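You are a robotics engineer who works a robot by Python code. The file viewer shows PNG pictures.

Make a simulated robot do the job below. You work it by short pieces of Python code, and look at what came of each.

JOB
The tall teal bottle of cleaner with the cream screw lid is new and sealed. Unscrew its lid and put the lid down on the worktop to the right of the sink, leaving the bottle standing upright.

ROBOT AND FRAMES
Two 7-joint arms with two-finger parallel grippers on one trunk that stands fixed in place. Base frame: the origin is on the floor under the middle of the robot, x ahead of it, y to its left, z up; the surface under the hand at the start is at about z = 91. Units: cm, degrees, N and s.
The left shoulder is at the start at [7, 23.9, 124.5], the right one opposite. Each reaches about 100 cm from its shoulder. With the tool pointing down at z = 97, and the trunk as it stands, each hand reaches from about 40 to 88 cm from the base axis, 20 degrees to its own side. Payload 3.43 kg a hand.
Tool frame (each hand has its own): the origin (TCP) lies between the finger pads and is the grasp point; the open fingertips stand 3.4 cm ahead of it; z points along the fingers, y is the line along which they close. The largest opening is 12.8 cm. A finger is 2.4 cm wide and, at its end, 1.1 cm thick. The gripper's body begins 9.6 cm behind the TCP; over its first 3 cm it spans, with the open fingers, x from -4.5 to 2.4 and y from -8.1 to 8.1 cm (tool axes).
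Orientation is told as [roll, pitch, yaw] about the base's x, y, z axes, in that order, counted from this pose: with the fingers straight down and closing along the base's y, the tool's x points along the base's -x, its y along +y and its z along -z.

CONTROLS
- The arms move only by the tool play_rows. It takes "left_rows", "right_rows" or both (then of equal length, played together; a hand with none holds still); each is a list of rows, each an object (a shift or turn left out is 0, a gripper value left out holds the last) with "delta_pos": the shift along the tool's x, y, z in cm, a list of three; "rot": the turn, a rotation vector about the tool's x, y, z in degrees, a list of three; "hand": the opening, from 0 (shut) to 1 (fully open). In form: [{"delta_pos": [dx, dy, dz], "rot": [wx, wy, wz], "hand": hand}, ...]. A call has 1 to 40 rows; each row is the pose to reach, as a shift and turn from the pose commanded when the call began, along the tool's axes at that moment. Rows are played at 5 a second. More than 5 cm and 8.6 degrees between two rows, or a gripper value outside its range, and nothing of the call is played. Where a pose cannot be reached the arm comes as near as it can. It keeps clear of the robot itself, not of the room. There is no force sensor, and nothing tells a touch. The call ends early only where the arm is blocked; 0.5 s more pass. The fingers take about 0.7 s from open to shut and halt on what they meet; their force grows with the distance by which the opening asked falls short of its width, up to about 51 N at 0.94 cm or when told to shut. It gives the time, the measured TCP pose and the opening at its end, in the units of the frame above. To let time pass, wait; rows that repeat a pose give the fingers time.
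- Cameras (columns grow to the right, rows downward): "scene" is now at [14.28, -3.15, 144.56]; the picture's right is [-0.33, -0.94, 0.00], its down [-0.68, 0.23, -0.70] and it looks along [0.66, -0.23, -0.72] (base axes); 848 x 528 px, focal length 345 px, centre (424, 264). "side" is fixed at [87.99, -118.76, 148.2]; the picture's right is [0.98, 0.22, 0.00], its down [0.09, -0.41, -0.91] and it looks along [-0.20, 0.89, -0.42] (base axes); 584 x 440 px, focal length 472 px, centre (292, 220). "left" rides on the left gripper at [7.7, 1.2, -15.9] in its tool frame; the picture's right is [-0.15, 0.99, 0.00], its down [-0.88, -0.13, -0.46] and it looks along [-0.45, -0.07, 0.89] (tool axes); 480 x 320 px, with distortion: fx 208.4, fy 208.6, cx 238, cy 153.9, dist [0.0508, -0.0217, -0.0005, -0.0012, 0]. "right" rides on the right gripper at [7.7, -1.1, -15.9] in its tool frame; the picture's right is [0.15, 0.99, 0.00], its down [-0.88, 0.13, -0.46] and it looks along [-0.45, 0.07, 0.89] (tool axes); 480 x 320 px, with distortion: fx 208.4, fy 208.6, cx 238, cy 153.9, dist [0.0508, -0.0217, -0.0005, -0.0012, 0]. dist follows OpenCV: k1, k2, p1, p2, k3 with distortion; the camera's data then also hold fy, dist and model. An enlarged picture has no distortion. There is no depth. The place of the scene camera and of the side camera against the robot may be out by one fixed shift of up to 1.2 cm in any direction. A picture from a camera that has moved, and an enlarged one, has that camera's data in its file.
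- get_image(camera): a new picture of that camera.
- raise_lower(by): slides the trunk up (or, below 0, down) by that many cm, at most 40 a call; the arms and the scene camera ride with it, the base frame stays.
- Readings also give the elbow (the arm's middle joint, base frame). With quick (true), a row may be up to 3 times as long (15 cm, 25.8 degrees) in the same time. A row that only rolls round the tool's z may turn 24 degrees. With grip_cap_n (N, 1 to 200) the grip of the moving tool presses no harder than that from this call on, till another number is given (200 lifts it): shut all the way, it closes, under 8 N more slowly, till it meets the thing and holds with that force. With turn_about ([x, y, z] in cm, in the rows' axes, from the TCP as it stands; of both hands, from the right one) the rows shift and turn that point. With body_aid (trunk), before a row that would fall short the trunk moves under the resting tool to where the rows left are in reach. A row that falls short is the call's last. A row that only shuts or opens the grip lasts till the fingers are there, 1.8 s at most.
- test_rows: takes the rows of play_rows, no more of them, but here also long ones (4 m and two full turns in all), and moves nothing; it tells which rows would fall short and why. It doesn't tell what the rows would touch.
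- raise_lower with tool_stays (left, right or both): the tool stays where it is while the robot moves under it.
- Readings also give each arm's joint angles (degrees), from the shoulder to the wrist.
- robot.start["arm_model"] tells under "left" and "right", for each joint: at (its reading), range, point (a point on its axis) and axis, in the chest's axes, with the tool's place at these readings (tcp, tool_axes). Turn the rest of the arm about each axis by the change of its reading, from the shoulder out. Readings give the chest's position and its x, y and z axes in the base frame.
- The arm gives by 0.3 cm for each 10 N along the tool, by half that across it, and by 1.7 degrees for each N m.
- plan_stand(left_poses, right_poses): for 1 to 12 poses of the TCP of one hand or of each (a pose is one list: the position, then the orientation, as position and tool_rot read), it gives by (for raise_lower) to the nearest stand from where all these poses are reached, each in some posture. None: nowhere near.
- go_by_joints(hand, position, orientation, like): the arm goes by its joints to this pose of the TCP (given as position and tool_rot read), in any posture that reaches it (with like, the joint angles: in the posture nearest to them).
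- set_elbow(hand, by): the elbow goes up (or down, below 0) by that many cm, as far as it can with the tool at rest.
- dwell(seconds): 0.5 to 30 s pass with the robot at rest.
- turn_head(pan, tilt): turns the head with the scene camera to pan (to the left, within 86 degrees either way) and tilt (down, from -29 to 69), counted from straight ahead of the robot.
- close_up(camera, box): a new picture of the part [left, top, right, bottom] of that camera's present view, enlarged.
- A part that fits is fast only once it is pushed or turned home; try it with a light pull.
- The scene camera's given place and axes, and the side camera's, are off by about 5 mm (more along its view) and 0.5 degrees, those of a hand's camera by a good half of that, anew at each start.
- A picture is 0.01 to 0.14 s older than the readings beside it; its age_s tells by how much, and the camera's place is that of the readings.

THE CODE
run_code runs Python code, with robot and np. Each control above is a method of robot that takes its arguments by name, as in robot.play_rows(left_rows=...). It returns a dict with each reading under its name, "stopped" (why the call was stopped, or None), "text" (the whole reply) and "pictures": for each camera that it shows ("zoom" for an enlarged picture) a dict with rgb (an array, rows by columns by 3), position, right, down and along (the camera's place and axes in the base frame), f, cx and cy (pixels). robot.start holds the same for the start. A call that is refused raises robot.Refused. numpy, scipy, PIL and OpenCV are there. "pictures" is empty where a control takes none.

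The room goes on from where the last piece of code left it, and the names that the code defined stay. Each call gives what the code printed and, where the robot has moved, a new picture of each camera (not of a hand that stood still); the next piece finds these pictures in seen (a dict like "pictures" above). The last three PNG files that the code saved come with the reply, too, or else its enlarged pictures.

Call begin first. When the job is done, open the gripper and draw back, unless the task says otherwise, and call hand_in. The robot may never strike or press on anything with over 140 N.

Request:
begin()

```text
The code runs in /workdir/runs/start0.
time_s: 0.0
left_position: [68.33, 16.57, 134.95]
left_tool_rot: [0.1, 0.0, 0.0]
left_width: 12.78
left_joint angles: [116.9, 19.4, -84.1, 58.4, 105.0, -115.2, 43.7]
left_elbow: [43.74, 35.1, 143.26]
right_position: [49.62, -34.17, 129.69]
right_tool_rot: [0.1, 0.0, 0.0]
right_width: 12.81
right_joint angles: [118.9, 55.6, -81.9, 105.2, -63.9, 115.2, -123.2]
right_elbow: [30.12, -57.66, 138.18]
trunk travel left (down, up): [-72.5, 21.5]
chest position: [0.62, -0.03, 124.31]
chest axes: [[1.0, 0.0, -0.0042], [0.0, 1.0, 0.0009], [0.0042, -0.0009, 1.0]]
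head pan, tilt: [-19.2, 45.4]
at 0 s; pictures: scene, right, left, side
```

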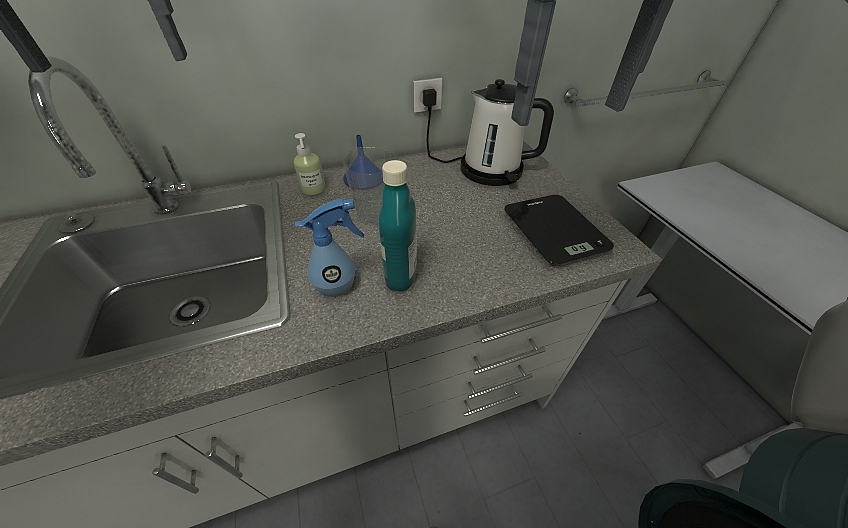

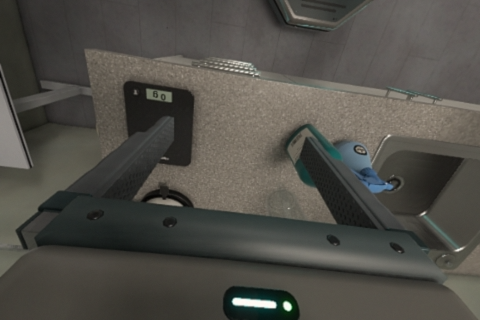

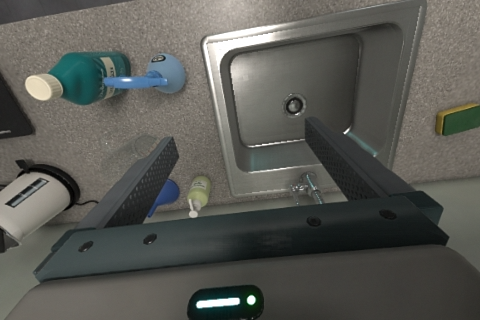

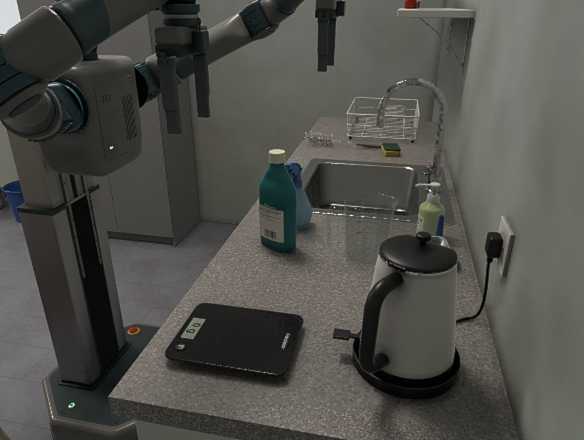

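```python
import json
print(robot.start.keys())
print(robot.start["arm_model"])
for k,v in robot.start["pictures"].items():
    print(k,{a:b for a,b in v.items() if a!='rgb'})
z1=robot.close_up(camera="scene",box=[280,120,480,320])
z2=robot.close_up(camera="side",box=[230,130,450,290])
z3=robot.close_up(camera="left",box=[0,20,220,220])
for z in (z1,z2,z3):
    print({a:(b if a!='rgb' else b.shape) for a,b in z['pictures']['zoom'].items()})
```

```text
dict_keys(['stopped', 'text', 'time_s', 'left_position', 'left_tool_rot', 'left_width', 'left_joint angles', 'left_elbow', 'right_position', 'right_tool_rot', 'right_width', 'right_joint angles', 'right_elbow', 'trunk travel left (down, up)', 'chest position', 'chest axes', 'head pan, tilt', 'pictures', 'arm_model'])
{'left': {'at': [116.88, 19.41, -84.13, 58.39, 105.04, -115.22, 43.75], 'range': [[-66.0, 170.0], [-23.0, 147.0], [-147.0, 147.0], [2.0, 144.0], [-164.0, 164.0], [-115.0, 115.0], [-172.0, 172.0]], 'point': [[6.48, 16.45, 0.05], [6.48, 24.06, 0.04], [17.27, 28.34, 5.56], [43.25, 35.25, 19.24], [52.17, 31.05, 24.67], [67.07, 16.76, 34.55], [67.11, 16.76, 29.05]], 'axis': [[0.0, -1.0, 0.0009], [-0.4558, 0.0008, 0.8901], [-0.8395, -0.3327, -0.4296], [0.4837, -0.0972, -0.8698], [-0.6509, 0.6245, -0.4317], [-0.6906, -0.7232, -0.0048], [-0.0079, 0.0009, 1.0]], 'slides': [False, False, False, False, False, False, False], 'tcp': [67.25, 16.74, 10.95], 'tool_axes': [[-1.0, -0.0012, -0.0079], [-0.0012, 1.0, -0.0009], [0.0079, -0.0009, -1.0]]}, 'right': {'at': [118.94, 55.58, -81.94, 105.23, -63.88, 115.22, -123.19], 'range': [[-66.0, 170.0], [-23.0, 147.0], [-147.0, 147.0], [2.0, 144.0], [-164.0, 164.0], [-115.0, 115.0], [-172.0, 172.0]], 'point': [[6.48, -16.21, 0.08], [6.48, -23.83, 0.09], [12.82, -34.43, 3.64], [29.72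, -57.33, 13.62], [37.13, -51.29, 19.56], [48.41, -33.96, 29.39], [48.45, -33.97, 23.89]], 'axis': [[0.0, -1.0, 0.0009], [0.4876, -0.0008, -0.8731], [0.4935, -0.8247, 0.2764], [-0.5838, -0.0785, 0.8081], [0.4925, 0.757, 0.4293], [-0.8366, 0.5478, -0.0064], [0.0073, -0.0006, -1.0]], 'slides': [False, False, False, False, False, False, False], 'tcp': [48.58, -33.98, 5.79], 'tool_axes': [[-1.0, 0.0006, -0.0073], [0.0006, 1.0, -0.0006], [0.0073, -0.0006, -1.0]]}}
scene {'position': array([ 14.28,  -3.15, 144.56]), 'right': array([-3.284e-01, -9.445e-01,  5.000e-04]), 'down': array([-0.6758,  0.2346, -0.6987]), 'along': array([ 0.6599, -0.2298, -0.7154]), 'f': 344.9, 'cx': 424.0, 'cy': 264.0, 'age_s': 0.038}
right {'position': array([ 41.81, -35.42, 145.53]), 'right': array([-0.1449,  0.9894,  0.001 ]), 'down': array([0.8808, 0.1286, 0.4556]), 'along': array([ 0.4507,  0.0669, -0.8901]), 'f': 208.4, 'cx': 238.0, 'cy': 153.9, 'fy': 208.6, 'dist': array([ 0.0508, -0.0217, -0.0005, -0.0012,  0.    ]), 'model': 'radial', 'age_s': 0.038}
left {'position': array([ 60.74,  17.57, 150.73]), 'right': array([0.1467, 0.9892, 0.0016]), 'down': array([ 0.8807, -0.1314,  0.4551]), 'along': array([ 0.4504, -0.0653, -0.8904]), 'f': 208.4, 'cx': 238.0, 'cy': 153.9, 'fy': 208.6, 'dist': array([ 0.0508, -0.0217, -0.0005, -0.0012,  0.    ]), 'model': 'radial', 'age_s': 0.015}
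side {'position': array([  87.99, -118.76,  148.2 ]), 'right': array([0.9762, 0.2169, 0.    ]), 'down': array([ 0.0904, -0.4069, -0.909 ]), 'along': array([-0.1972,  0.8874, -0.4168]), 'f': 471.8, 'cx': 292.0, 'cy': 220.0, 'age_s': 0.068}
{'position': array([ 14.28,  -3.15, 144.56]), 'right': array([-3.284e-01, -9.445e-01,  5.000e-04]), 'down': array([-0.6758,  0.2346, -0.6987]), 'along': array([ 0.6599, -0.2298, -0.7154]), 'f': 910.7, 'cx': 540.2, 'cy': 380.2, 'age_s': 0.038, 'rgb': (528, 848, 3)}
{'position': array([  87.99, -118.76,  148.2 ]), 'right': array([0.9762, 0.2169, 0.    ]), 'down': array([ 0.0904, -0.4069, -0.909 ]), 'along': array([-0.1972,  0.8874, -0.4168]), 'f': 1252.3, 'cx': 164.6, 'cy': 246.5, 'age_s': 0.068, 'rgb': (440, 584, 3)}
{'position': array([ 60.74,  17.57, 150.73]), 'right': array([0.1467, 0.9892, 0.0016]), 'down': array([ 0.8807, -0.1314,  0.4551]), 'along': array([ 0.4504, -0.0653, -0.8904]), 'f': 338.3, 'cx': 402.1, 'cy': 213.2, 'age_s': 0.015, 'rgb': (320, 480, 3)}
at 0 s; pictures: 002_zoom.png, 003_zoom.png, 004_zoom.png
```

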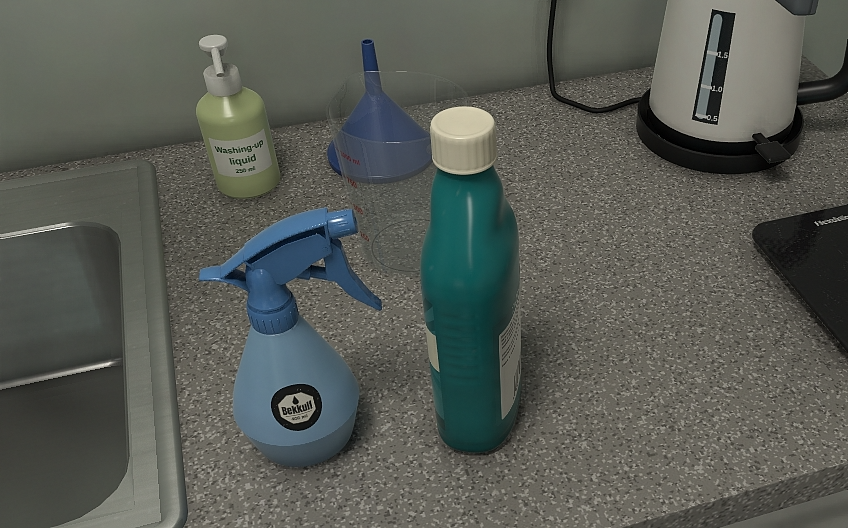

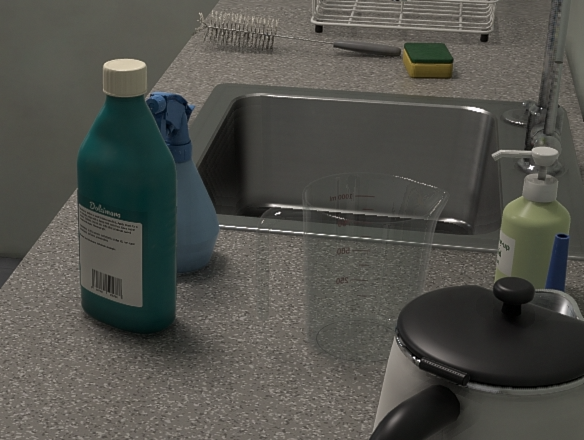

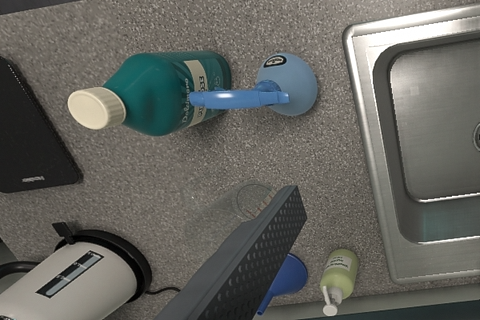

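```python
import cv2
from PIL import Image
def ray(p,u,v):
    if 'dist' in p and p.get('dist') is not None:
        K=np.array([[p['f'],0,p['cx']],[0,p.get('fy',p['f']),p['cy']],[0,0,1]])
        x,y=cv2.undistortPoints(np.array([[[u,v]]],float),K,np.array(p['dist'],float))[0,0]
    else:
        x=(u-p['cx'])/p['f']; y=(v-p['cy'])/p['f']
    d=np.array(p['right'])*x+np.array(p['down'])*y+np.array(p['along'])
    return np.array(p['position'],float),d/np.linalg.norm(d)
def tri(*rs):
    A=np.zeros((3,3));b=np.zeros(3)
    for o,d in rs:
        M=np.eye(3)-np.outer(d,d);A+=M;b+=M@o
    x=np.linalg.solve(A,b)
    return x.round(2),[round(float(np.linalg.norm(np.cross(x-o,d))),2) for o,d in rs]
def onz(p,u,v,z):
    o,d=ray(p,u,v); return (o+d*(z-o[2])/d[2]).round(2)
def proj(p,X):
    X=np.array(X,float)-p['position']
    c=np.array([X@p['right'],X@p['down'],X@p['along']])
    if 'dist' in p and p.get('dist') is not None:
        K=np.array([[p['f'],0,p['cx']],[0,p.get('fy',p['f']),p['cy']],[0,0,1]])
        return cv2.projectPoints(c[None],np.zeros(3),np.zeros(3),K,np.array(p['dist'],float))[0][0,0].round(1)
    return np.array([p['cx']+p['f']*c[0]/c[2],p['cy']+p['f']*c[1]/c[2]]).round(1)
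a,b,c=[z['pictures']['zoom'] for z in (z1,z2,z3)]
print('lid top',tri(ray(a,463,123),ray(b,124.5,64),ray(c,88,110)))
print('nozzle',tri(ray(a,355,221),ray(c,192,99)))
print('base front',onz(a,476,453,91),onz(b,135,333,91),onz(b,82,305,91),onz(b,175,320,91))
print('spray',onz(a,305,440,91))
print('jug',onz(a,405,243,91),onz(b,365,335,91),onz(c,255,202,91))
s=robot.start['pictures']['scene']
for uv in [(283,325),(277,181),(659,260),(387,343),(555,265),(505,207),(613,246),(0,430)]:
    print(uv,onz(s,*uv,91))
z4=robot.close_up(camera="scene",box=[350,150,450,300])
z5=robot.close_up(camera="side",box=[235,140,325,260])
z6=robot.close_up(camera="left",box=[15,35,145,125])
```

```text
lid top (array([ 61.73, -14.5 , 116.46]), [0.34, 0.58, 0.74])
nozzle (array([ 63.24,  -7.5 , 109.98]), [0.27, 0.27])
base front [ 57.96 -13.18  91.  ] [ 62.46 -16.88  91.  ] [ 55.94 -12.39  91.  ] [ 65.63 -13.48  91.  ]
spray [63.54 -1.07 91.  ]
jug [ 85.42 -14.12  91.  ] [ 83.88 -12.53  91.  ] [ 84.3 -14.8  91. ]
(283, 325) [57.34  9.48 91.  ]
(277, 181) [108.44   8.23  91.  ]
(659, 260) [ 47.92 -69.52  91.  ]
(387, 343) [47.34 -7.72 91.  ]
(555, 265) [ 54.1  -47.05  91.  ]
(505, 207) [ 76.29 -46.94  91.  ]
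(613, 246) [ 54.94 -63.1   91.  ]
(0, 430) [51.86 50.   91.  ]
at 0 s; pictures: 005_zoom.png, 006_zoom.png, 007_zoom.png
```

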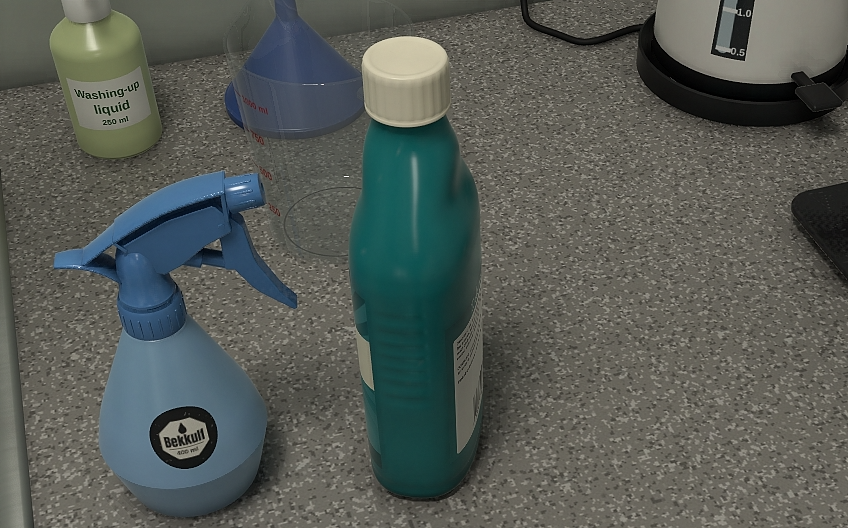

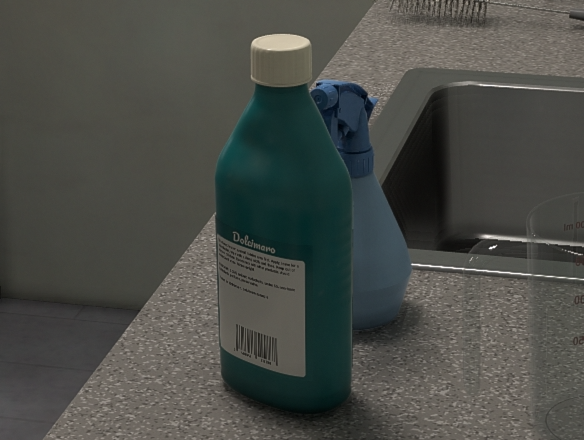

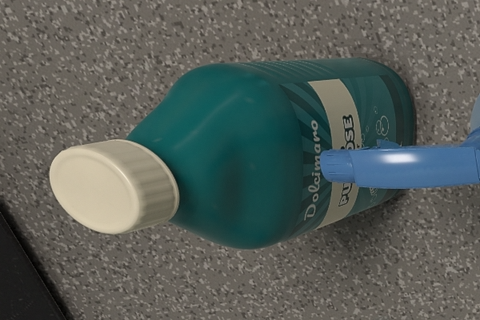

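```python
from scipy.spatial.transform import Rotation as Rot, Slerp
R0=np.diag([-1.,1,-1])
def rpy2R(r): return Rot.from_euler('xyz',r,degrees=True).as_matrix()@R0
def R2rpy(R): return Rot.from_matrix(R@R0.T).as_euler('xyz',degrees=True).round(2).tolist()
last=dict(robot.start)
cmd={h:(np.array(last[h+'_position'],float),rpy2R(last[h+'_tool_rot'])) for h in ('left','right')}
def upd(r):
    last.update({k:v for k,v in r.items() if k!='pictures'}); return r
def sync(h): cmd[h]=(np.array(last[h+'_position'],float),rpy2R(last[h+'_tool_rot']))
def show(h):
    print(h,last[h+'_position'],last[h+'_tool_rot'],'w',last[h+'_width'],'q',last[h+'_joint angles'],'el',last[h+'_elbow'],'stopped',last['stopped'],'t',last['time_s'])
def mkrows(h,p=None,R=None,step=2.5,ast=6,hand=None):
    p0,Ra=cmd[h]
    p=p0 if p is None else np.array(p,float); R=Ra if R is None else R
    dp=Ra.T@(p-p0); rv=Rot.from_matrix(Ra.T@R).as_rotvec(degrees=True)
    n=max(1,int(np.ceil(max(np.linalg.norm(dp)/step,np.linalg.norm(rv)/ast))))
    rows=[{'delta_pos':(dp*i/n).tolist(),'rot':(rv*i/n).tolist()} for i in range(1,n+1)]
    if hand is not None:
        for r in rows: r['hand']=hand
    return rows,p,R
def move(h,p=None,R=None,step=2.5,ast=6,hand=None,**kw):
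    rows,p,R=mkrows(h,p,R,step,ast,hand)
    r=upd(robot.play_rows(**{h+'_rows':rows},**kw))
    if r['stopped']: print(r['text']); sync(h)
    else: cmd[h]=(p,R)
    show(h); return r
rows,_,_=mkrows('right',[68,-14,131],rpy2R([0,0,0]))
print(robot.test_rows(right_rows=rows)['text'])
r=move('right',[68,-14,131],rpy2R([0,0,0]))
print(r['text'])
p=robot.get_image(camera='right')['pictures']['right']
u,v=proj(p,[61.7,-14.5,108]);print(u,v)
z7=robot.close_up(camera='right',box=[int(u-60),max(0,int(v-40)),int(u+60),max(0,int(v-40))+80])
```

```text
every row is in reach
right [67.86, -13.84, 131.06] [0.1, 0.0, 0.0] w 12.81 q [121.3, 19.4, -99.3, 64.8, -63.8, 103.6, -133.8] el [42.6, -35.08, 145.59] stopped None t 3.6
time_s: 3.6
left_position: [68.47, 16.65, 134.88]
left_tool_rot: [0.1, 0.1, 0.0]
left_width: 12.78
left_joint angles: [116.9, 19.5, -84.1, 58.7, 105.1, -115.2, 44.0]
left_elbow: [44.03, 35.19, 143.77]
right_position: [67.86, -13.84, 131.06]
right_tool_rot: [0.1, 0.0, 0.0]
right_width: 12.81
right_joint angles: [121.3, 19.4, -99.3, 64.8, -63.8, 103.6, -133.8]
right_elbow: [42.6, -35.08, 145.59]
right joints allow a turn about the tool's z of: [320.0, -40.0]
trunk travel left (down, up): [-72.5, 21.5]
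chest position: [0.45, 0.03, 124.44]
chest axes: [[1.0, 0.0, -0.0048], [0.0, 1.0, 0.0], [0.0048, 0.0, 1.0]]
head pan, tilt: [-19.2, 45.4]
239.6 57.4
at 4 s; pictures: scene, right, side, 011_zoom.png
```

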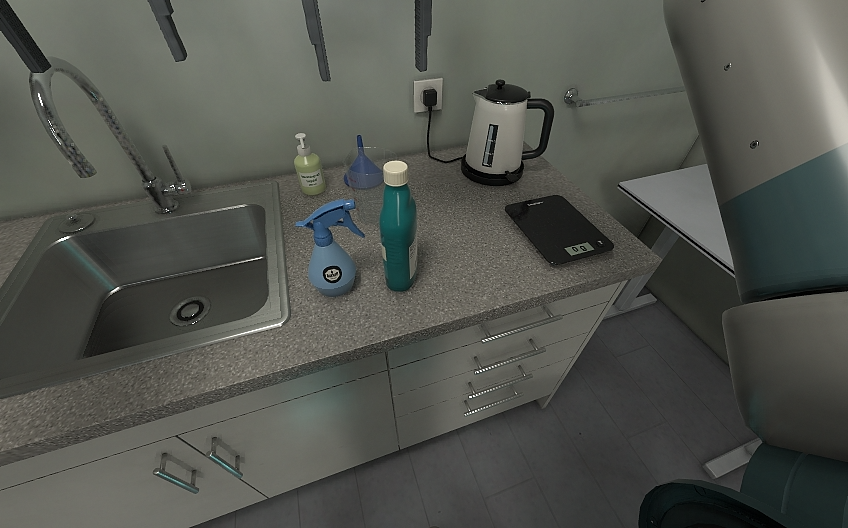

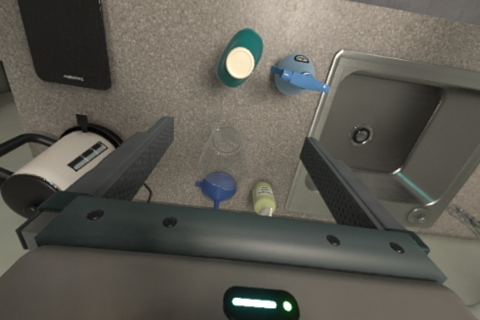

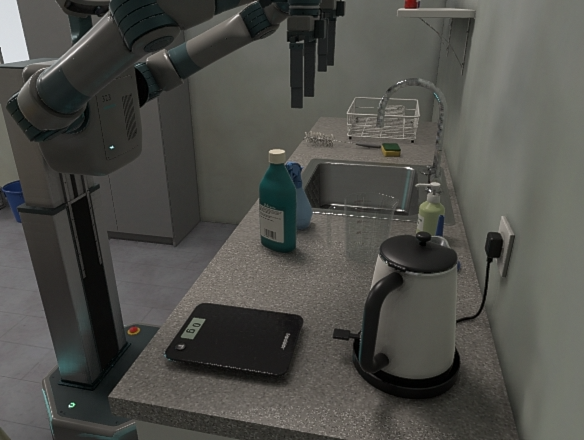

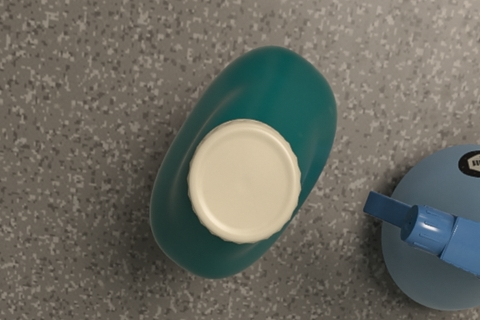

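```python
p=z7['pictures']['zoom']
im=p['rgb'].astype(int)
def biggest(m):
    n,l,st,_=cv2.connectedComponentsWithStats(m.astype(np.uint8))
    k=1+np.argmax(st[1:,4]); 
    cs,_=cv2.findContours((l==k).astype(np.uint8),cv2.RETR_EXTERNAL,cv2.CHAIN_APPROX_NONE)
    return cv2.convexHull(max(cs,key=len))[:,0], max(cs,key=len)[:,0]
teal=(im[...,1]-im[...,0]>20)&(im[...,2]-im[...,1]<10)
teal=cv2.morphologyEx(teal.astype(np.uint8),cv2.MORPH_OPEN,np.ones((3,3)))
cream=(im[...,0]>140)&(im[...,0]-im[...,2]>15)
cream=cv2.morphologyEx(cream.astype(np.uint8),cv2.MORPH_OPEN,np.ones((5,5)))
h,cn=biggest(cv2.morphologyEx(((teal>0)|(cream>0)).astype(np.uint8),cv2.MORPH_CLOSE,np.ones((5,5))))
P=np.array([onz(p,u,v,107)[:2] for u,v in cn],np.float32)
print(cv2.fitEllipse(P),cv2.minAreaRect(P))
h,cn=biggest(cream)
P=np.array([onz(p,u,v,116.2)[:2] for u,v in cn],np.float32)
print(cv2.fitEllipse(P))
print(p['position'])
a2,b2,c2=[z['pictures']['zoom'] for z in (z4,z5,z6)]
rs=[ray(p,245,181),ray(a2,406,58),ray(b2,280.5,43),ray(c2,91,191)]
print(tri(*rs)); print(tri(rs[0],rs[3])); print(tri(rs[0],rs[1])); print(tri(rs[0],rs[2]))
print('trigger',tri(ray(p,366,202),ray(a2,297,303)),'nozzle',tri(ray(p,408,222),ray(a2,263,190)))
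print('spray base',onz(p,470,230,96),onz(p,382,228,96))
```

```text
((61.87571334838867, -14.12059497833252), (5.700868606567383, 10.08370590209961), 68.83319854736328) ((62.01902389526367, -14.343453407287598), (5.873777866363525, 9.805193901062012), 66.03749084472656)
((57.4329948425293, -10.081427574157715), (3.0717809200286865, 6.061064720153809), 175.85589599609375)
[ 60.14 -15.02 146.98]
(array([ 61.82, -14.54, 116.44]), [0.21, 0.33, 0.63, 0.6])
(array([ 62.15, -14.42, 115.97]), [0.12, 0.12])
(array([ 61.93, -14.65, 116.52]), [0.23, 0.23])
(array([ 61.6 , -14.54, 116.61]), [0.4, 0.4])
trigger (array([ 62.84,  -8.34, 103.14]), [0.12, 0.12]) nozzle (array([ 62.88,  -7.61, 110.41]), [0.13, 0.13])
spray base [63.91 -0.9  96.  ] [64.54 -5.91 96.  ]
at 4 s; pictures: none, as the robot has not moved
```

```python
from scipy.optimize import least_squares
AM=robot.start['arm_model']
def fk(h,q,pts=False):
    m=AM[h]; R=np.eye(3); t=np.zeros(3); P=[]
    for i in range(7):
        pt=np.array(m['point'][i]); ax=np.array(m['axis'][i]); ax=ax/np.linalg.norm(ax)
        P.append(R@pt+t)
        Ri=Rot.from_rotvec(ax*np.radians(q[i]-m['at'][i])).as_matrix()
        t=t+R@(pt-Ri@pt); R=R@Ri
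    C=np.array(last['chest axes']).T; c=np.array(last['chest position'])
    pos=c+C@(R@np.array(m['tcp'])+t); Rt=C@R@np.array(m['tool_axes']).T
    if pts: return pos,Rt,np.array([c+C@x for x in P])
    return pos,Rt
print(fk('right',last['right_joint angles']))
def ik(h,p,R,q0):
    rg=np.array(AM[h]['range'])
    def f(q):
        a,b=fk(h,q)
        return np.r_[a-p,30*Rot.from_matrix(b@R.T).as_rotvec(),0.0005*(q-q0)]
    s=least_squares(f,np.clip(q0,rg[:,0]+1,rg[:,1]-1),bounds=(rg[:,0],rg[:,1]))
    return s.x,np.linalg.norm(s.fun[:6])
def sideR(psi,t,up=True):
    psi,t=np.radians([psi,t])
    z=np.array([np.cos(psi)*np.cos(t),np.sin(psi)*np.cos(t),-np.sin(t)])
    y=np.array([-np.sin(psi),np.cos(psi),0])*(-1 if up else 1)
    return np.c_[np.cross(y,z),y,z]
B=np.array([61.9,-14.35,99.])
RL=sideR(-22,12)
print(R2rpy(RL))
rng=np.random.default_rng(0)
rg=np.array(AM['left']['range'])
for i in range(14):
    q,e=ik('left',B,RL,rng.uniform(rg[:,0],rg[:,1]))
    if e<0.1: print(q.round(0),fk('left',q,True)[2][3].round(0))
print(robot.plan_stand(left_poses=[list(B)+R2rpy(RL),list(B-14*RL[:,2])+R2rpy(RL)],right_poses=[[61.9,-14.4,115,0,0,0],[61.9,-14.4,125,0,0,0],[58,-32,93,0,0,0]])['text'])
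```

```text
(array([ 67.22238206, -13.65088792, 131.35634584]), array([[-1.00003599e+00,  7.62082126e-04,  2.03067865e-03],
       [ 7.67173539e-04,  1.00000001e+00,  3.48428324e-04],
       [-2.03005088e-03,  3.45591280e-04, -1.00003622e+00]]))
[-0.0, 78.0, 158.0]
[ 108.  -20. -147.  111.   11.  -84.  -25.] [ 46.   8. 134.]
[  24.   -3.  -51.  111.  -25.  -62. -144.] [26. 19. 86.]
[  6. -23. -30. 111. 160.  49.  -1.] [14.  6. 86.]
by: 0.0
at 4 s; pictures: scene, side
```

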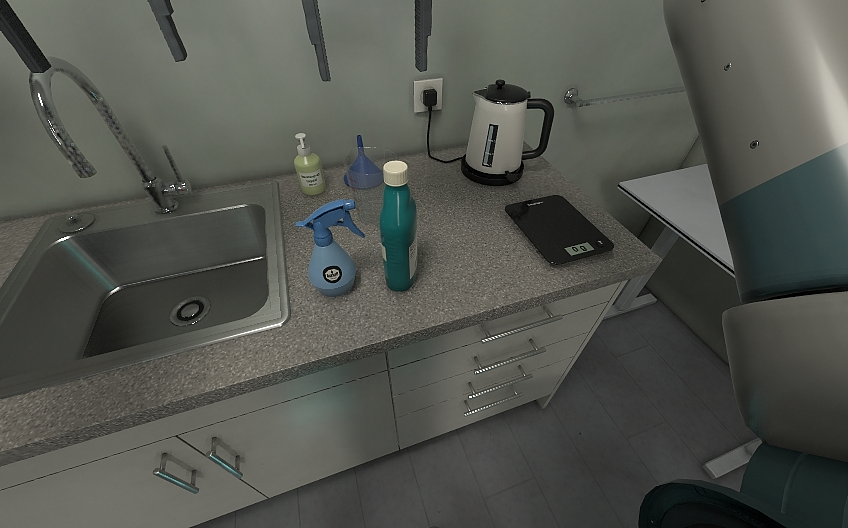

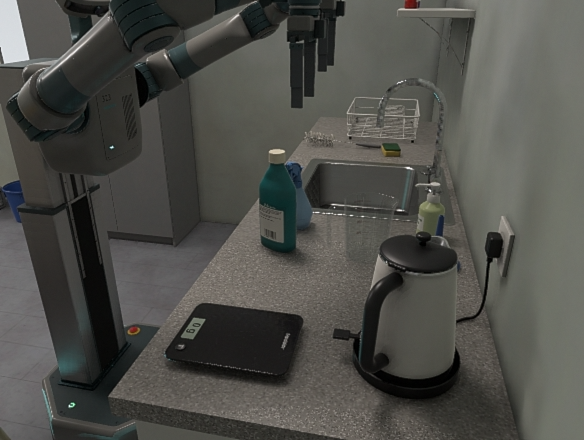

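```python
def simpath(h,wps,q=None,n=10):
    q=np.array(last[h+'_joint angles']) if q is None else q
    p0,Ra=cmd[h]
    for p,R in wps:
        p=np.array(p,float); rv=Rot.from_matrix(Ra.T@R).as_rotvec(); em=0
        for i in range(1,n+1):
            q,e=ik(h,p0+(p-p0)*i/n,Ra@Rot.from_rotvec(rv*i/n).as_matrix(),q); em=max(e,em)
        P=fk(h,q,True)[2]
        print(p.round(1),q.round(0),'el',P[3].round(0),'wr',P[5].round(0),round(em,2))
        p0,Ra=p,R
    return q
def rollz(R,a): return R@Rot.from_euler('z',a,degrees=True).as_matrix()
RD=sideR(-22,12,False)
pre=B-14*RL[:,2]
for sg in (1,-1):
    print(sg)
    simpath('left',[([58,16,128],sideR(-22,45,False)),([56,10,122],RD),([56,10,122],rollz(RD,sg*90)),([56,10,122],RL),([46,-2,116],RL),(pre,RL),(B,RL)])
```

```text
1
[ 58.  16. 128.] [108.  48. -76. 127.  78. -81.  59.] el [ 36.  54. 135.] wr [ 43.  22. 145.] 0.0
[ 56.  10. 122.] [  39.  -23.    3.  144.    5. -111.  -19.] el [34.  7. 96.] wr [ 37.  18. 128.] 2.68
[ 56.  10. 122.] [  39.  -23.    3.  144.    5. -111. -109.] el [34.  7. 96.] wr [ 37.  18. 128.] 2.68
[ 56.  10. 122.] [  41.   -1.  -12.  144.   15. -106. -172.] el [37. 22. 94.] wr [ 37.  18. 128.] 2.69
[ 46.  -2. 116.] [  41.   -2.  -60.  144.  -22. -109. -145.] el [36. 20. 93.] wr [ 28.   1. 120.] 6.02
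[ 49.2  -9.2 101.9] [  34.   10.  -76.  134.  -30.  -89. -126.] el [32. 28. 90.] wr [ 28.  -1. 107.] 4.78
[ 61.9 -14.4  99. ] [  41.    7.  -71.  111.  -23.  -72. -120.] el [36. 26. 93.] wr [ 40.  -6. 104.] 0.0
-1
[ 58.  16. 128.] [108.  48. -76. 127.  78. -81.  59.] el [ 36.  54. 135.] wr [ 43.  22. 145.] 0.0
[ 56.  10. 122.] [  39.  -23.    3.  144.    5. -111.  -19.] el [34.  7. 96.] wr [ 37.  18. 128.] 2.68
[ 56.  10. 122.] [  39.  -23.    3.  144.    5. -111.   71.] el [34.  7. 96.] wr [ 37.  18. 128.] 2.68
[ 56.  10. 122.] [  39.  -23.    3.  144.    5. -111.  161.] el [34.  7. 96.] wr [ 37.  18. 128.] 2.69
[ 46.  -2. 116.] [ 11. -23. -38. 144. -24. -84. 172.] el [17.  5. 87.] wr [ 29.   3. 118.] 6.2
[ 49.2  -9.2 101.9] [-10. -21. -37. 134. -22. -57. 172.] el [ 3.  7. 85.] wr [ 28.  -1. 107.] 5.07
[ 61.9 -14.4  99. ] [  6. -23. -27. 112. -13. -48. 172.] el [14.  6. 86.] wr [ 41.  -4. 103.] 1.62
at 4 s; pictures: none, as the robot has not moved
```

```python
r=upd(robot.raise_lower(by=12,tool_stays='both')); print(r['text'])
sync('left');sync('right')
for sg in (1,):
    simpath('left',[([62,16,124],sideR(-22,60,False)),([62,16,124],rollz(sideR(-22,60,False),sg*90)),([62,16,124],sideR(-22,60)),([50,-2,116],sideR(-22,35)),(B-14*sideR(-22,20)[:,2],sideR(-22,20)),(B,sideR(-22,20))])
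```

```text
time_s: 6.3
left_position: [68.33, 16.72, 134.73]
left_tool_rot: [0.1, 0.1, 0.0]
left_width: 12.78
left_joint angles: [107.8, 25.9, -85.7, 74.8, 102.5, -105.6, 51.2]
left_elbow: [44.88, 39.47, 148.97]
right_position: [67.9, -13.81, 131.03]
right_tool_rot: [0.1, 0.0, 0.0]
right_width: 12.81
right_joint angles: [114.3, 24.0, -102.9, 78.2, -67.9, 92.1, -127.9]
right_elbow: [43.83, -38.48, 152.43]
trunk travel left (down, up): [-84.5, 9.5]
chest position: [0.65, 0.05, 136.42]
chest axes: [[1.0, 0.0, -0.0049], [0.0, 1.0, -0.0001], [0.0049, 0.0001, 1.0]]
head pan, tilt: [-19.2, 45.4]
[ 62.  16. 124.] [ 97.  45. -85. 120.  75. -78.  55.] el [ 40.  52. 140.] wr [ 51.  20. 144.] 0.0
[ 62.  16. 124.] [102.  45. -93. 120.  76. -73. -34.] el [ 39.  52. 143.] wr [ 51.  20. 144.] 0.0
[ 62.  16. 124.] [ 108.   44. -100.  120.   77.  -69. -123.] el [ 39.  52. 146.] wr [ 51.  20. 144.] 0.0
[ 50.  -2. 116.] [  89.   18. -104.  142.   25.  -96.  -75.] el [ 49.  34. 135.] wr [ 32.   5. 130.] 0.0
[ 49.7  -9.4 103.8] [  73.    5. -122.  126.   -9. -101.  -69.] el [ 48.  25. 123.] wr [ 29.  -1. 112.] 0.0
[ 61.9 -14.4  99. ] [  74.    2. -120.  101.   -7.  -78.  -67.] el [ 48.  23. 123.] wr [ 41.  -6. 107.] 0.0
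at 6 s; pictures: scene, side
```

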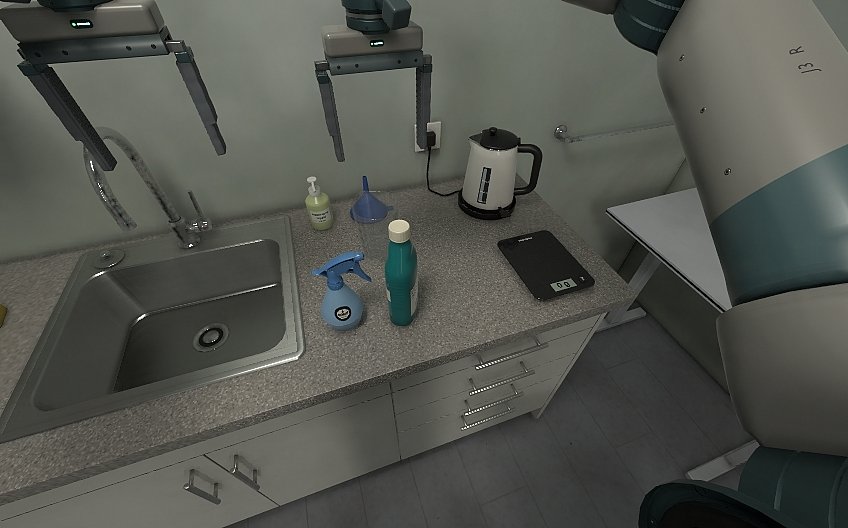

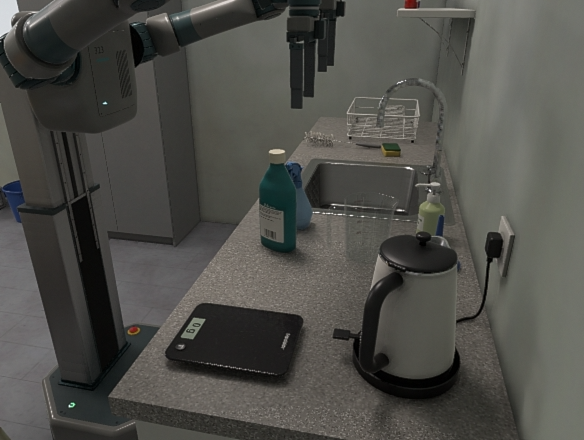

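```python
Ra=sideR(-22,60,False)
for p_,R_ in [([62,16,125],Ra),([62,16,125],rollz(Ra,90)),([62,16,125],sideR(-22,60))]:
    rows,_,_=mkrows('left',p_,R_)
    t=robot.test_rows(left_rows=rows)['text']; print(t)
    if 'every row' not in t: break
    r=move('left',p_,R_,hand=0.68)
    if r['stopped']: break
```

```text
every row is in reach
left [62.07, 15.81, 125.05] [-0.1, -30.2, -21.9] w 8.68 q [97.5, 44.9, -84.6, 120.2, 75.2, -78.7, 55.2] el [39.41, 52.03, 141.56] stopped None t 8.2
every row is in reach
left [61.92, 15.9, 125.21] [30.4, 0.0, -112.0] w 8.68 q [103.6, 45.1, -91.7, 120.4, 77.1, -74.2, -33.6] el [38.4, 52.05, 144.04] stopped None t 12.2
every row is in reach
left [61.94, 15.89, 125.15] [0.0, 30.3, 158.2] w 8.68 q [108.3, 44.7, -98.0, 120.3, 78.4, -70.2, -122.5] el [38.48, 51.72, 146.03] stopped None t 15.9
at 16 s; pictures: scene, left, side
```

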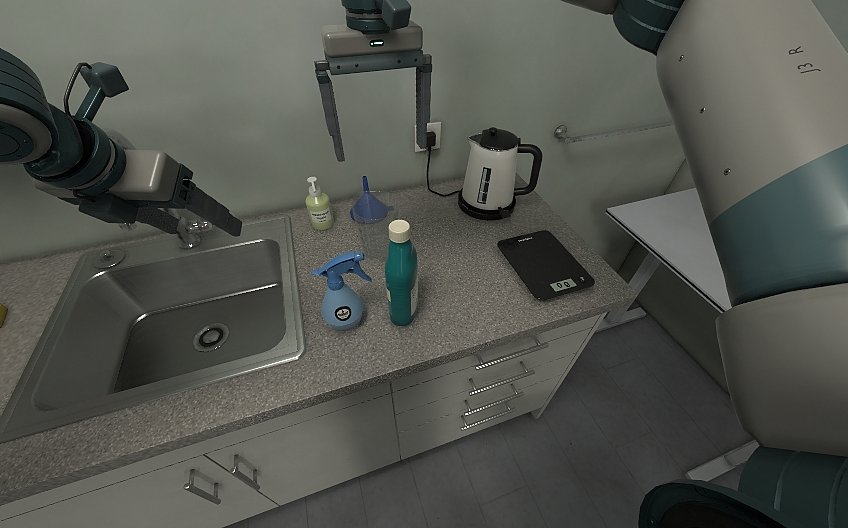

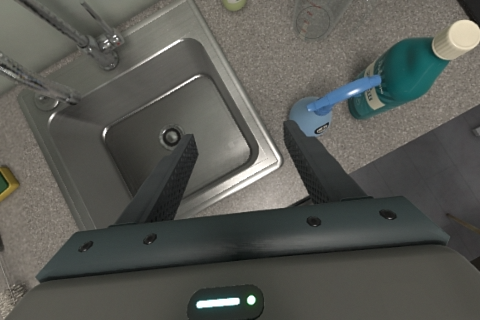

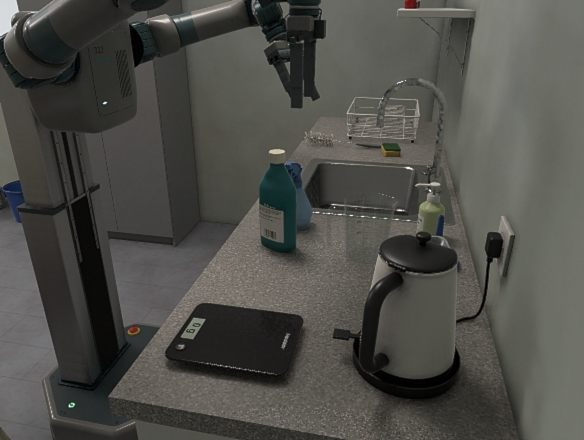

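```python
RL=sideR(-22,20)
for p_,R_ in [([50,-2,116],sideR(-22,38)),(B-13*RL[:,2],RL)]:
    rows,_,_=mkrows('left',p_,R_)
    t=robot.test_rows(left_rows=rows)['text']; print(t)
    if 'every row' not in t: break
    r=move('left',p_,R_,step=2,ast=4)
    if r['stopped']: break
show('right')
```

```text
every row is in reach
left [50.07, -2.16, 116.27] [0.0, 52.0, 158.1] w 8.68 q [92.6, 17.1, -103.8, 142.2, 30.8, -94.6, -73.8] el [48.8, 33.78, 137.03] stopped None t 19.6
every row is in reach
left [50.64, -10.11, 103.56] [-0.4, 70.1, 157.6] w 8.68 q [75.1, 4.1, -122.8, 125.0, -8.3, -100.8, -67.5] el [47.94, 24.22, 123.29] stopped None t 21.7
right [67.89, -13.89, 131.04] [0.1, 0.0, 0.0] w 12.81 q [114.6, 23.8, -102.7, 77.5, -67.7, 92.5, -128.2] el [44.13, -38.38, 152.12] stopped None t 21.7
at 22 s; pictures: scene, left, side
```

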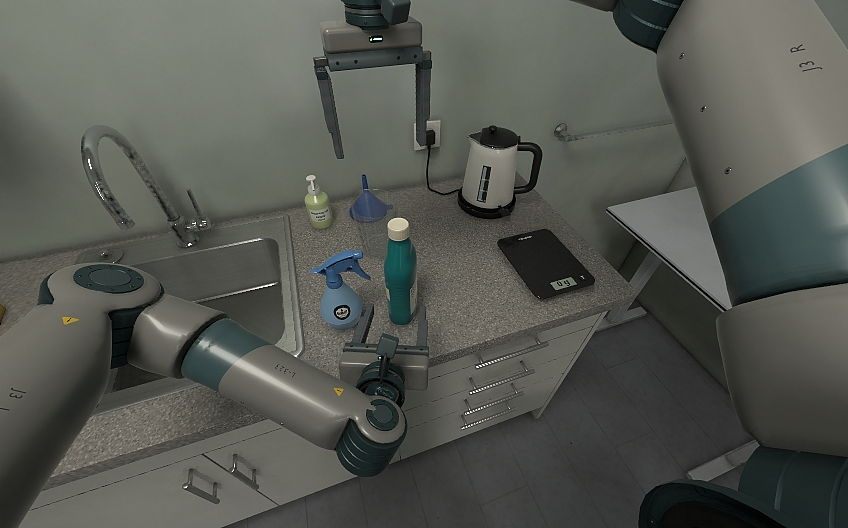

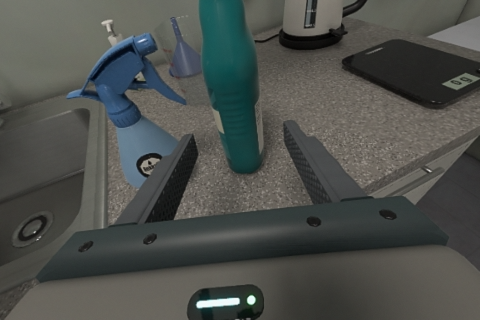

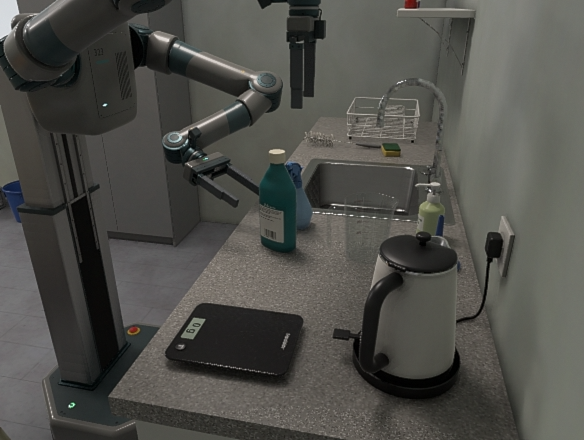

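```python
from PIL import ImageDraw
def overlay(p,polys,name,sc=2):
    im=Image.fromarray(p['rgb']).resize((p['rgb'].shape[1]*sc,p['rgb'].shape[0]*sc),Image.LANCZOS); d=ImageDraw.Draw(im)
    for P in polys:
        uv=[tuple((proj(p,x)+0.5)*sc) for x in P]
        if len(uv)==1: d.ellipse([uv[0][0]-2,uv[0][1]-2,uv[0][0]+2,uv[0][1]+2],outline='red')
        else: d.line(uv,fill='red',width=1)
    im.save(name)
def oval(c,a,b,psi,z):
    t=np.linspace(0,2*np.pi,49); ps=np.radians(psi)
    x=a*np.sign(np.cos(t))*abs(np.cos(t))**.8;y=b*np.sign(np.sin(t))*abs(np.sin(t))**.8
    return np.c_[c[0]+x*np.cos(ps)-y*np.sin(ps),c[1]+x*np.sin(ps)+y*np.cos(ps),0*t+z]
def circ(c,r,z):
    t=np.linspace(0,2*np.pi,49); return np.c_[c[0]+r*np.cos(t),c[1]+r*np.sin(t),0*t+z]
def tips(h):
    p=np.array(last[h+'_position']);R=rpy2R(last[h+'_tool_rot']);w=last[h+'_width']/2
    return [[p+R@np.array([x,s*w,3.4]) for x in (-1.2,1.2)] for s in (-1,1)]
pz=robot.close_up(camera='left',box=[120,20,360,180])['pictures']['zoom']
overlay(pz,[oval(B,4.9,2.9,-22,z) for z in (91,99,106)]+tips('left'),'ov.png')
```

```text
at 22 s; pictures: ov.png
```

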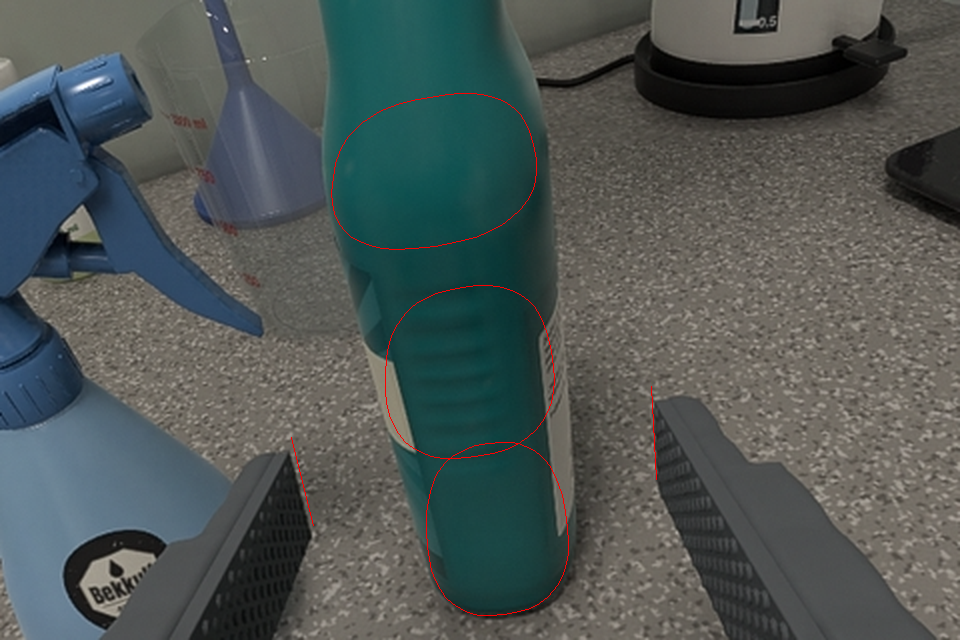

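```python
r=move('left',B-5*RL[:,2],RL,step=1.2)
r=move('left',B,RL,step=0.8)
p=robot.close_up(camera='right',box=[170,15,320,115])
```

```text
left [57.6, -12.72, 100.94] [-0.4, 70.0, 157.5] w 8.68 q [76.0, 3.5, -121.7, 111.9, -6.7, -87.6, -66.3] el [48.11, 23.93, 123.58] stopped None t 23.6
left [62.0, -14.57, 99.28] [-0.4, 70.0, 157.5] w 8.68 q [75.5, 2.2, -120.9, 102.6, -6.3, -79.6, -66.1] el [48.03, 23.07, 123.51] stopped None t 25.6
at 26 s; pictures: scene, left, side, 032_zoom.png
```

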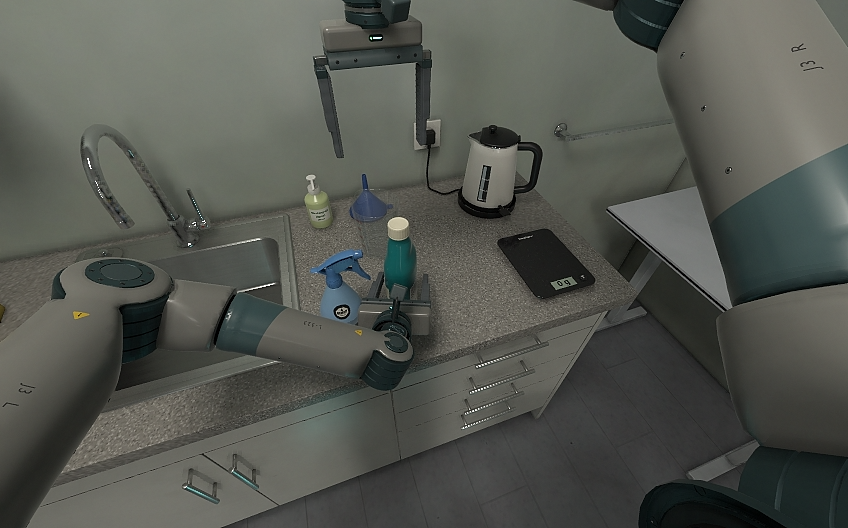

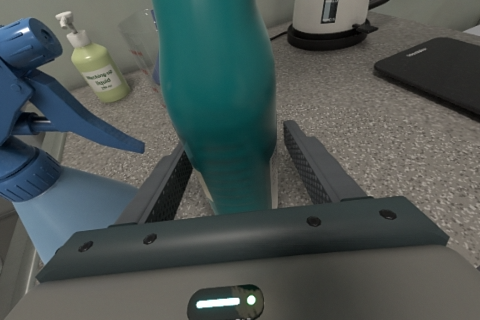

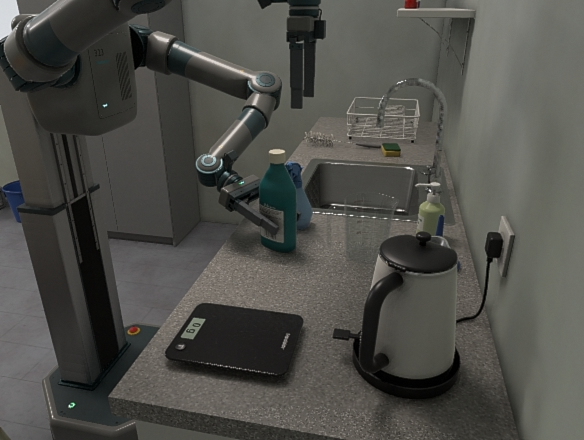

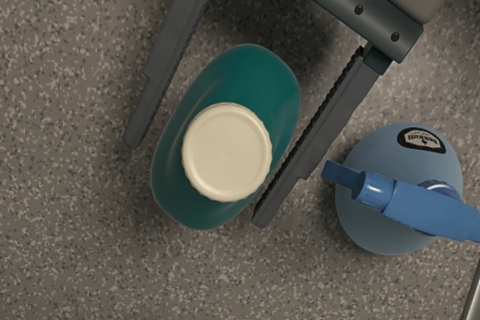

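```python
pr=p['pictures']['zoom']
pz=robot.close_up(camera='left',box=[120,60,360,220])['pictures']['zoom']
overlay(pz,[oval(B,4.9,3.1,-22,z) for z in (91,99,106)]+tips('left'),'ov.png')
overlay(pr,[oval(B,4.9,3.1,-22,z) for z in (106,)]+tips('left')+[circ(B,1.95,116.2)],'ov2.png')
```

```text
at 26 s; pictures: ov.png, ov2.png
```

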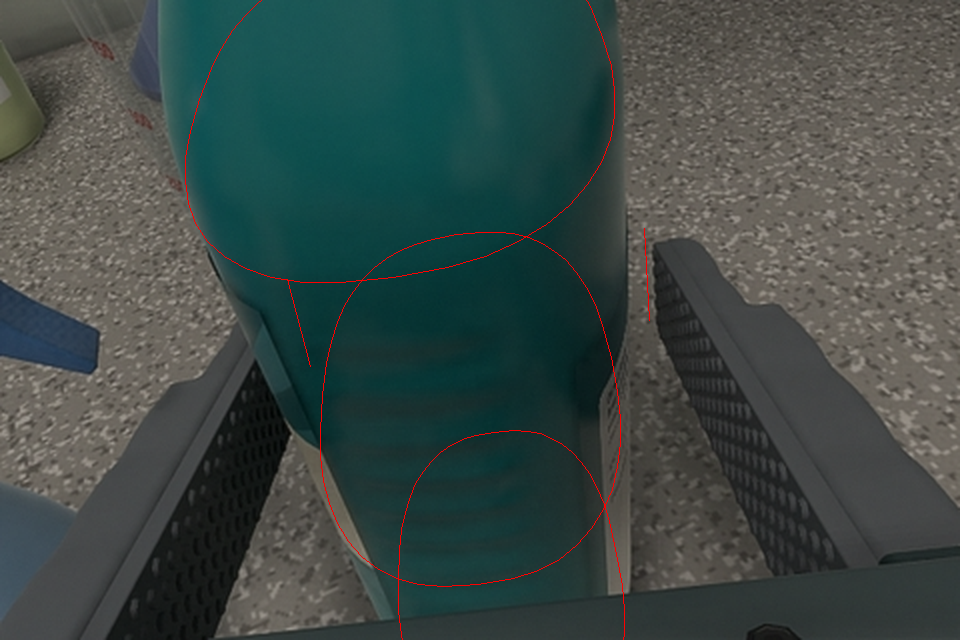

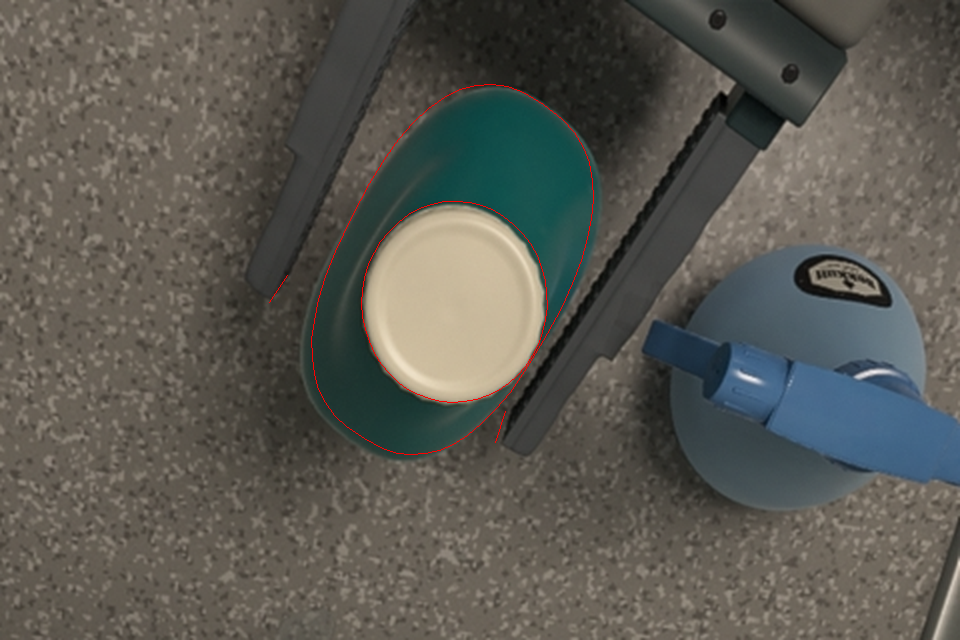

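```python
n=np.array([np.sin(np.radians(22)),np.cos(np.radians(22)),0])
r=move('left',B+0.2*n,RL)
def grip(h,vals,**kw):
    r=upd(robot.play_rows(**{h+'_rows':[{'hand':v} for v in vals]},**kw)); show(h); return r
r=grip('left',[0.56],grip_cap_n=10)
r=grip('left',[0.0,0.0],grip_cap_n=10)
r=grip('left',[0.0,0.0],grip_cap_n=35)
pr=robot.close_up(camera='right',box=[170,15,320,115])['pictures']['zoom']
overlay(pr,[oval(B,4.9,3.1,-22,z) for z in (106,)]+tips('left')+[circ(B,1.95,116.2)],'ov2.png')
```

```text
left [61.92, -14.4, 99.17] [-0.4, 70.0, 157.5] w 8.68 q [75.5, 2.4, -121.0, 102.6, -6.4, -79.5, -66.1] el [48.26, 22.89, 123.65] stopped None t 26.1
left [62.06, -14.41, 99.19] [0.6, 70.4, 158.5] w 7.21 q [75.2, 2.5, -120.9, 102.5, -6.9, -79.4, -65.8] el [48.36, 22.97, 123.43] stopped None t 27.3
left [62.05, -14.4, 99.22] [0.3, 70.2, 158.0] w 6.09 q [75.3, 2.5, -120.9, 102.5, -6.7, -79.3, -65.9] el [47.85, 23.24, 123.34] stopped None t 28.9
left [62.06, -14.39, 99.22] [0.2, 70.2, 157.9] w 6.09 q [75.3, 2.5, -120.9, 102.5, -6.7, -79.3, -65.9] el [47.85, 23.24, 123.34] stopped None t 29.6
at 30 s; pictures: scene, left, side, ov2.png
```

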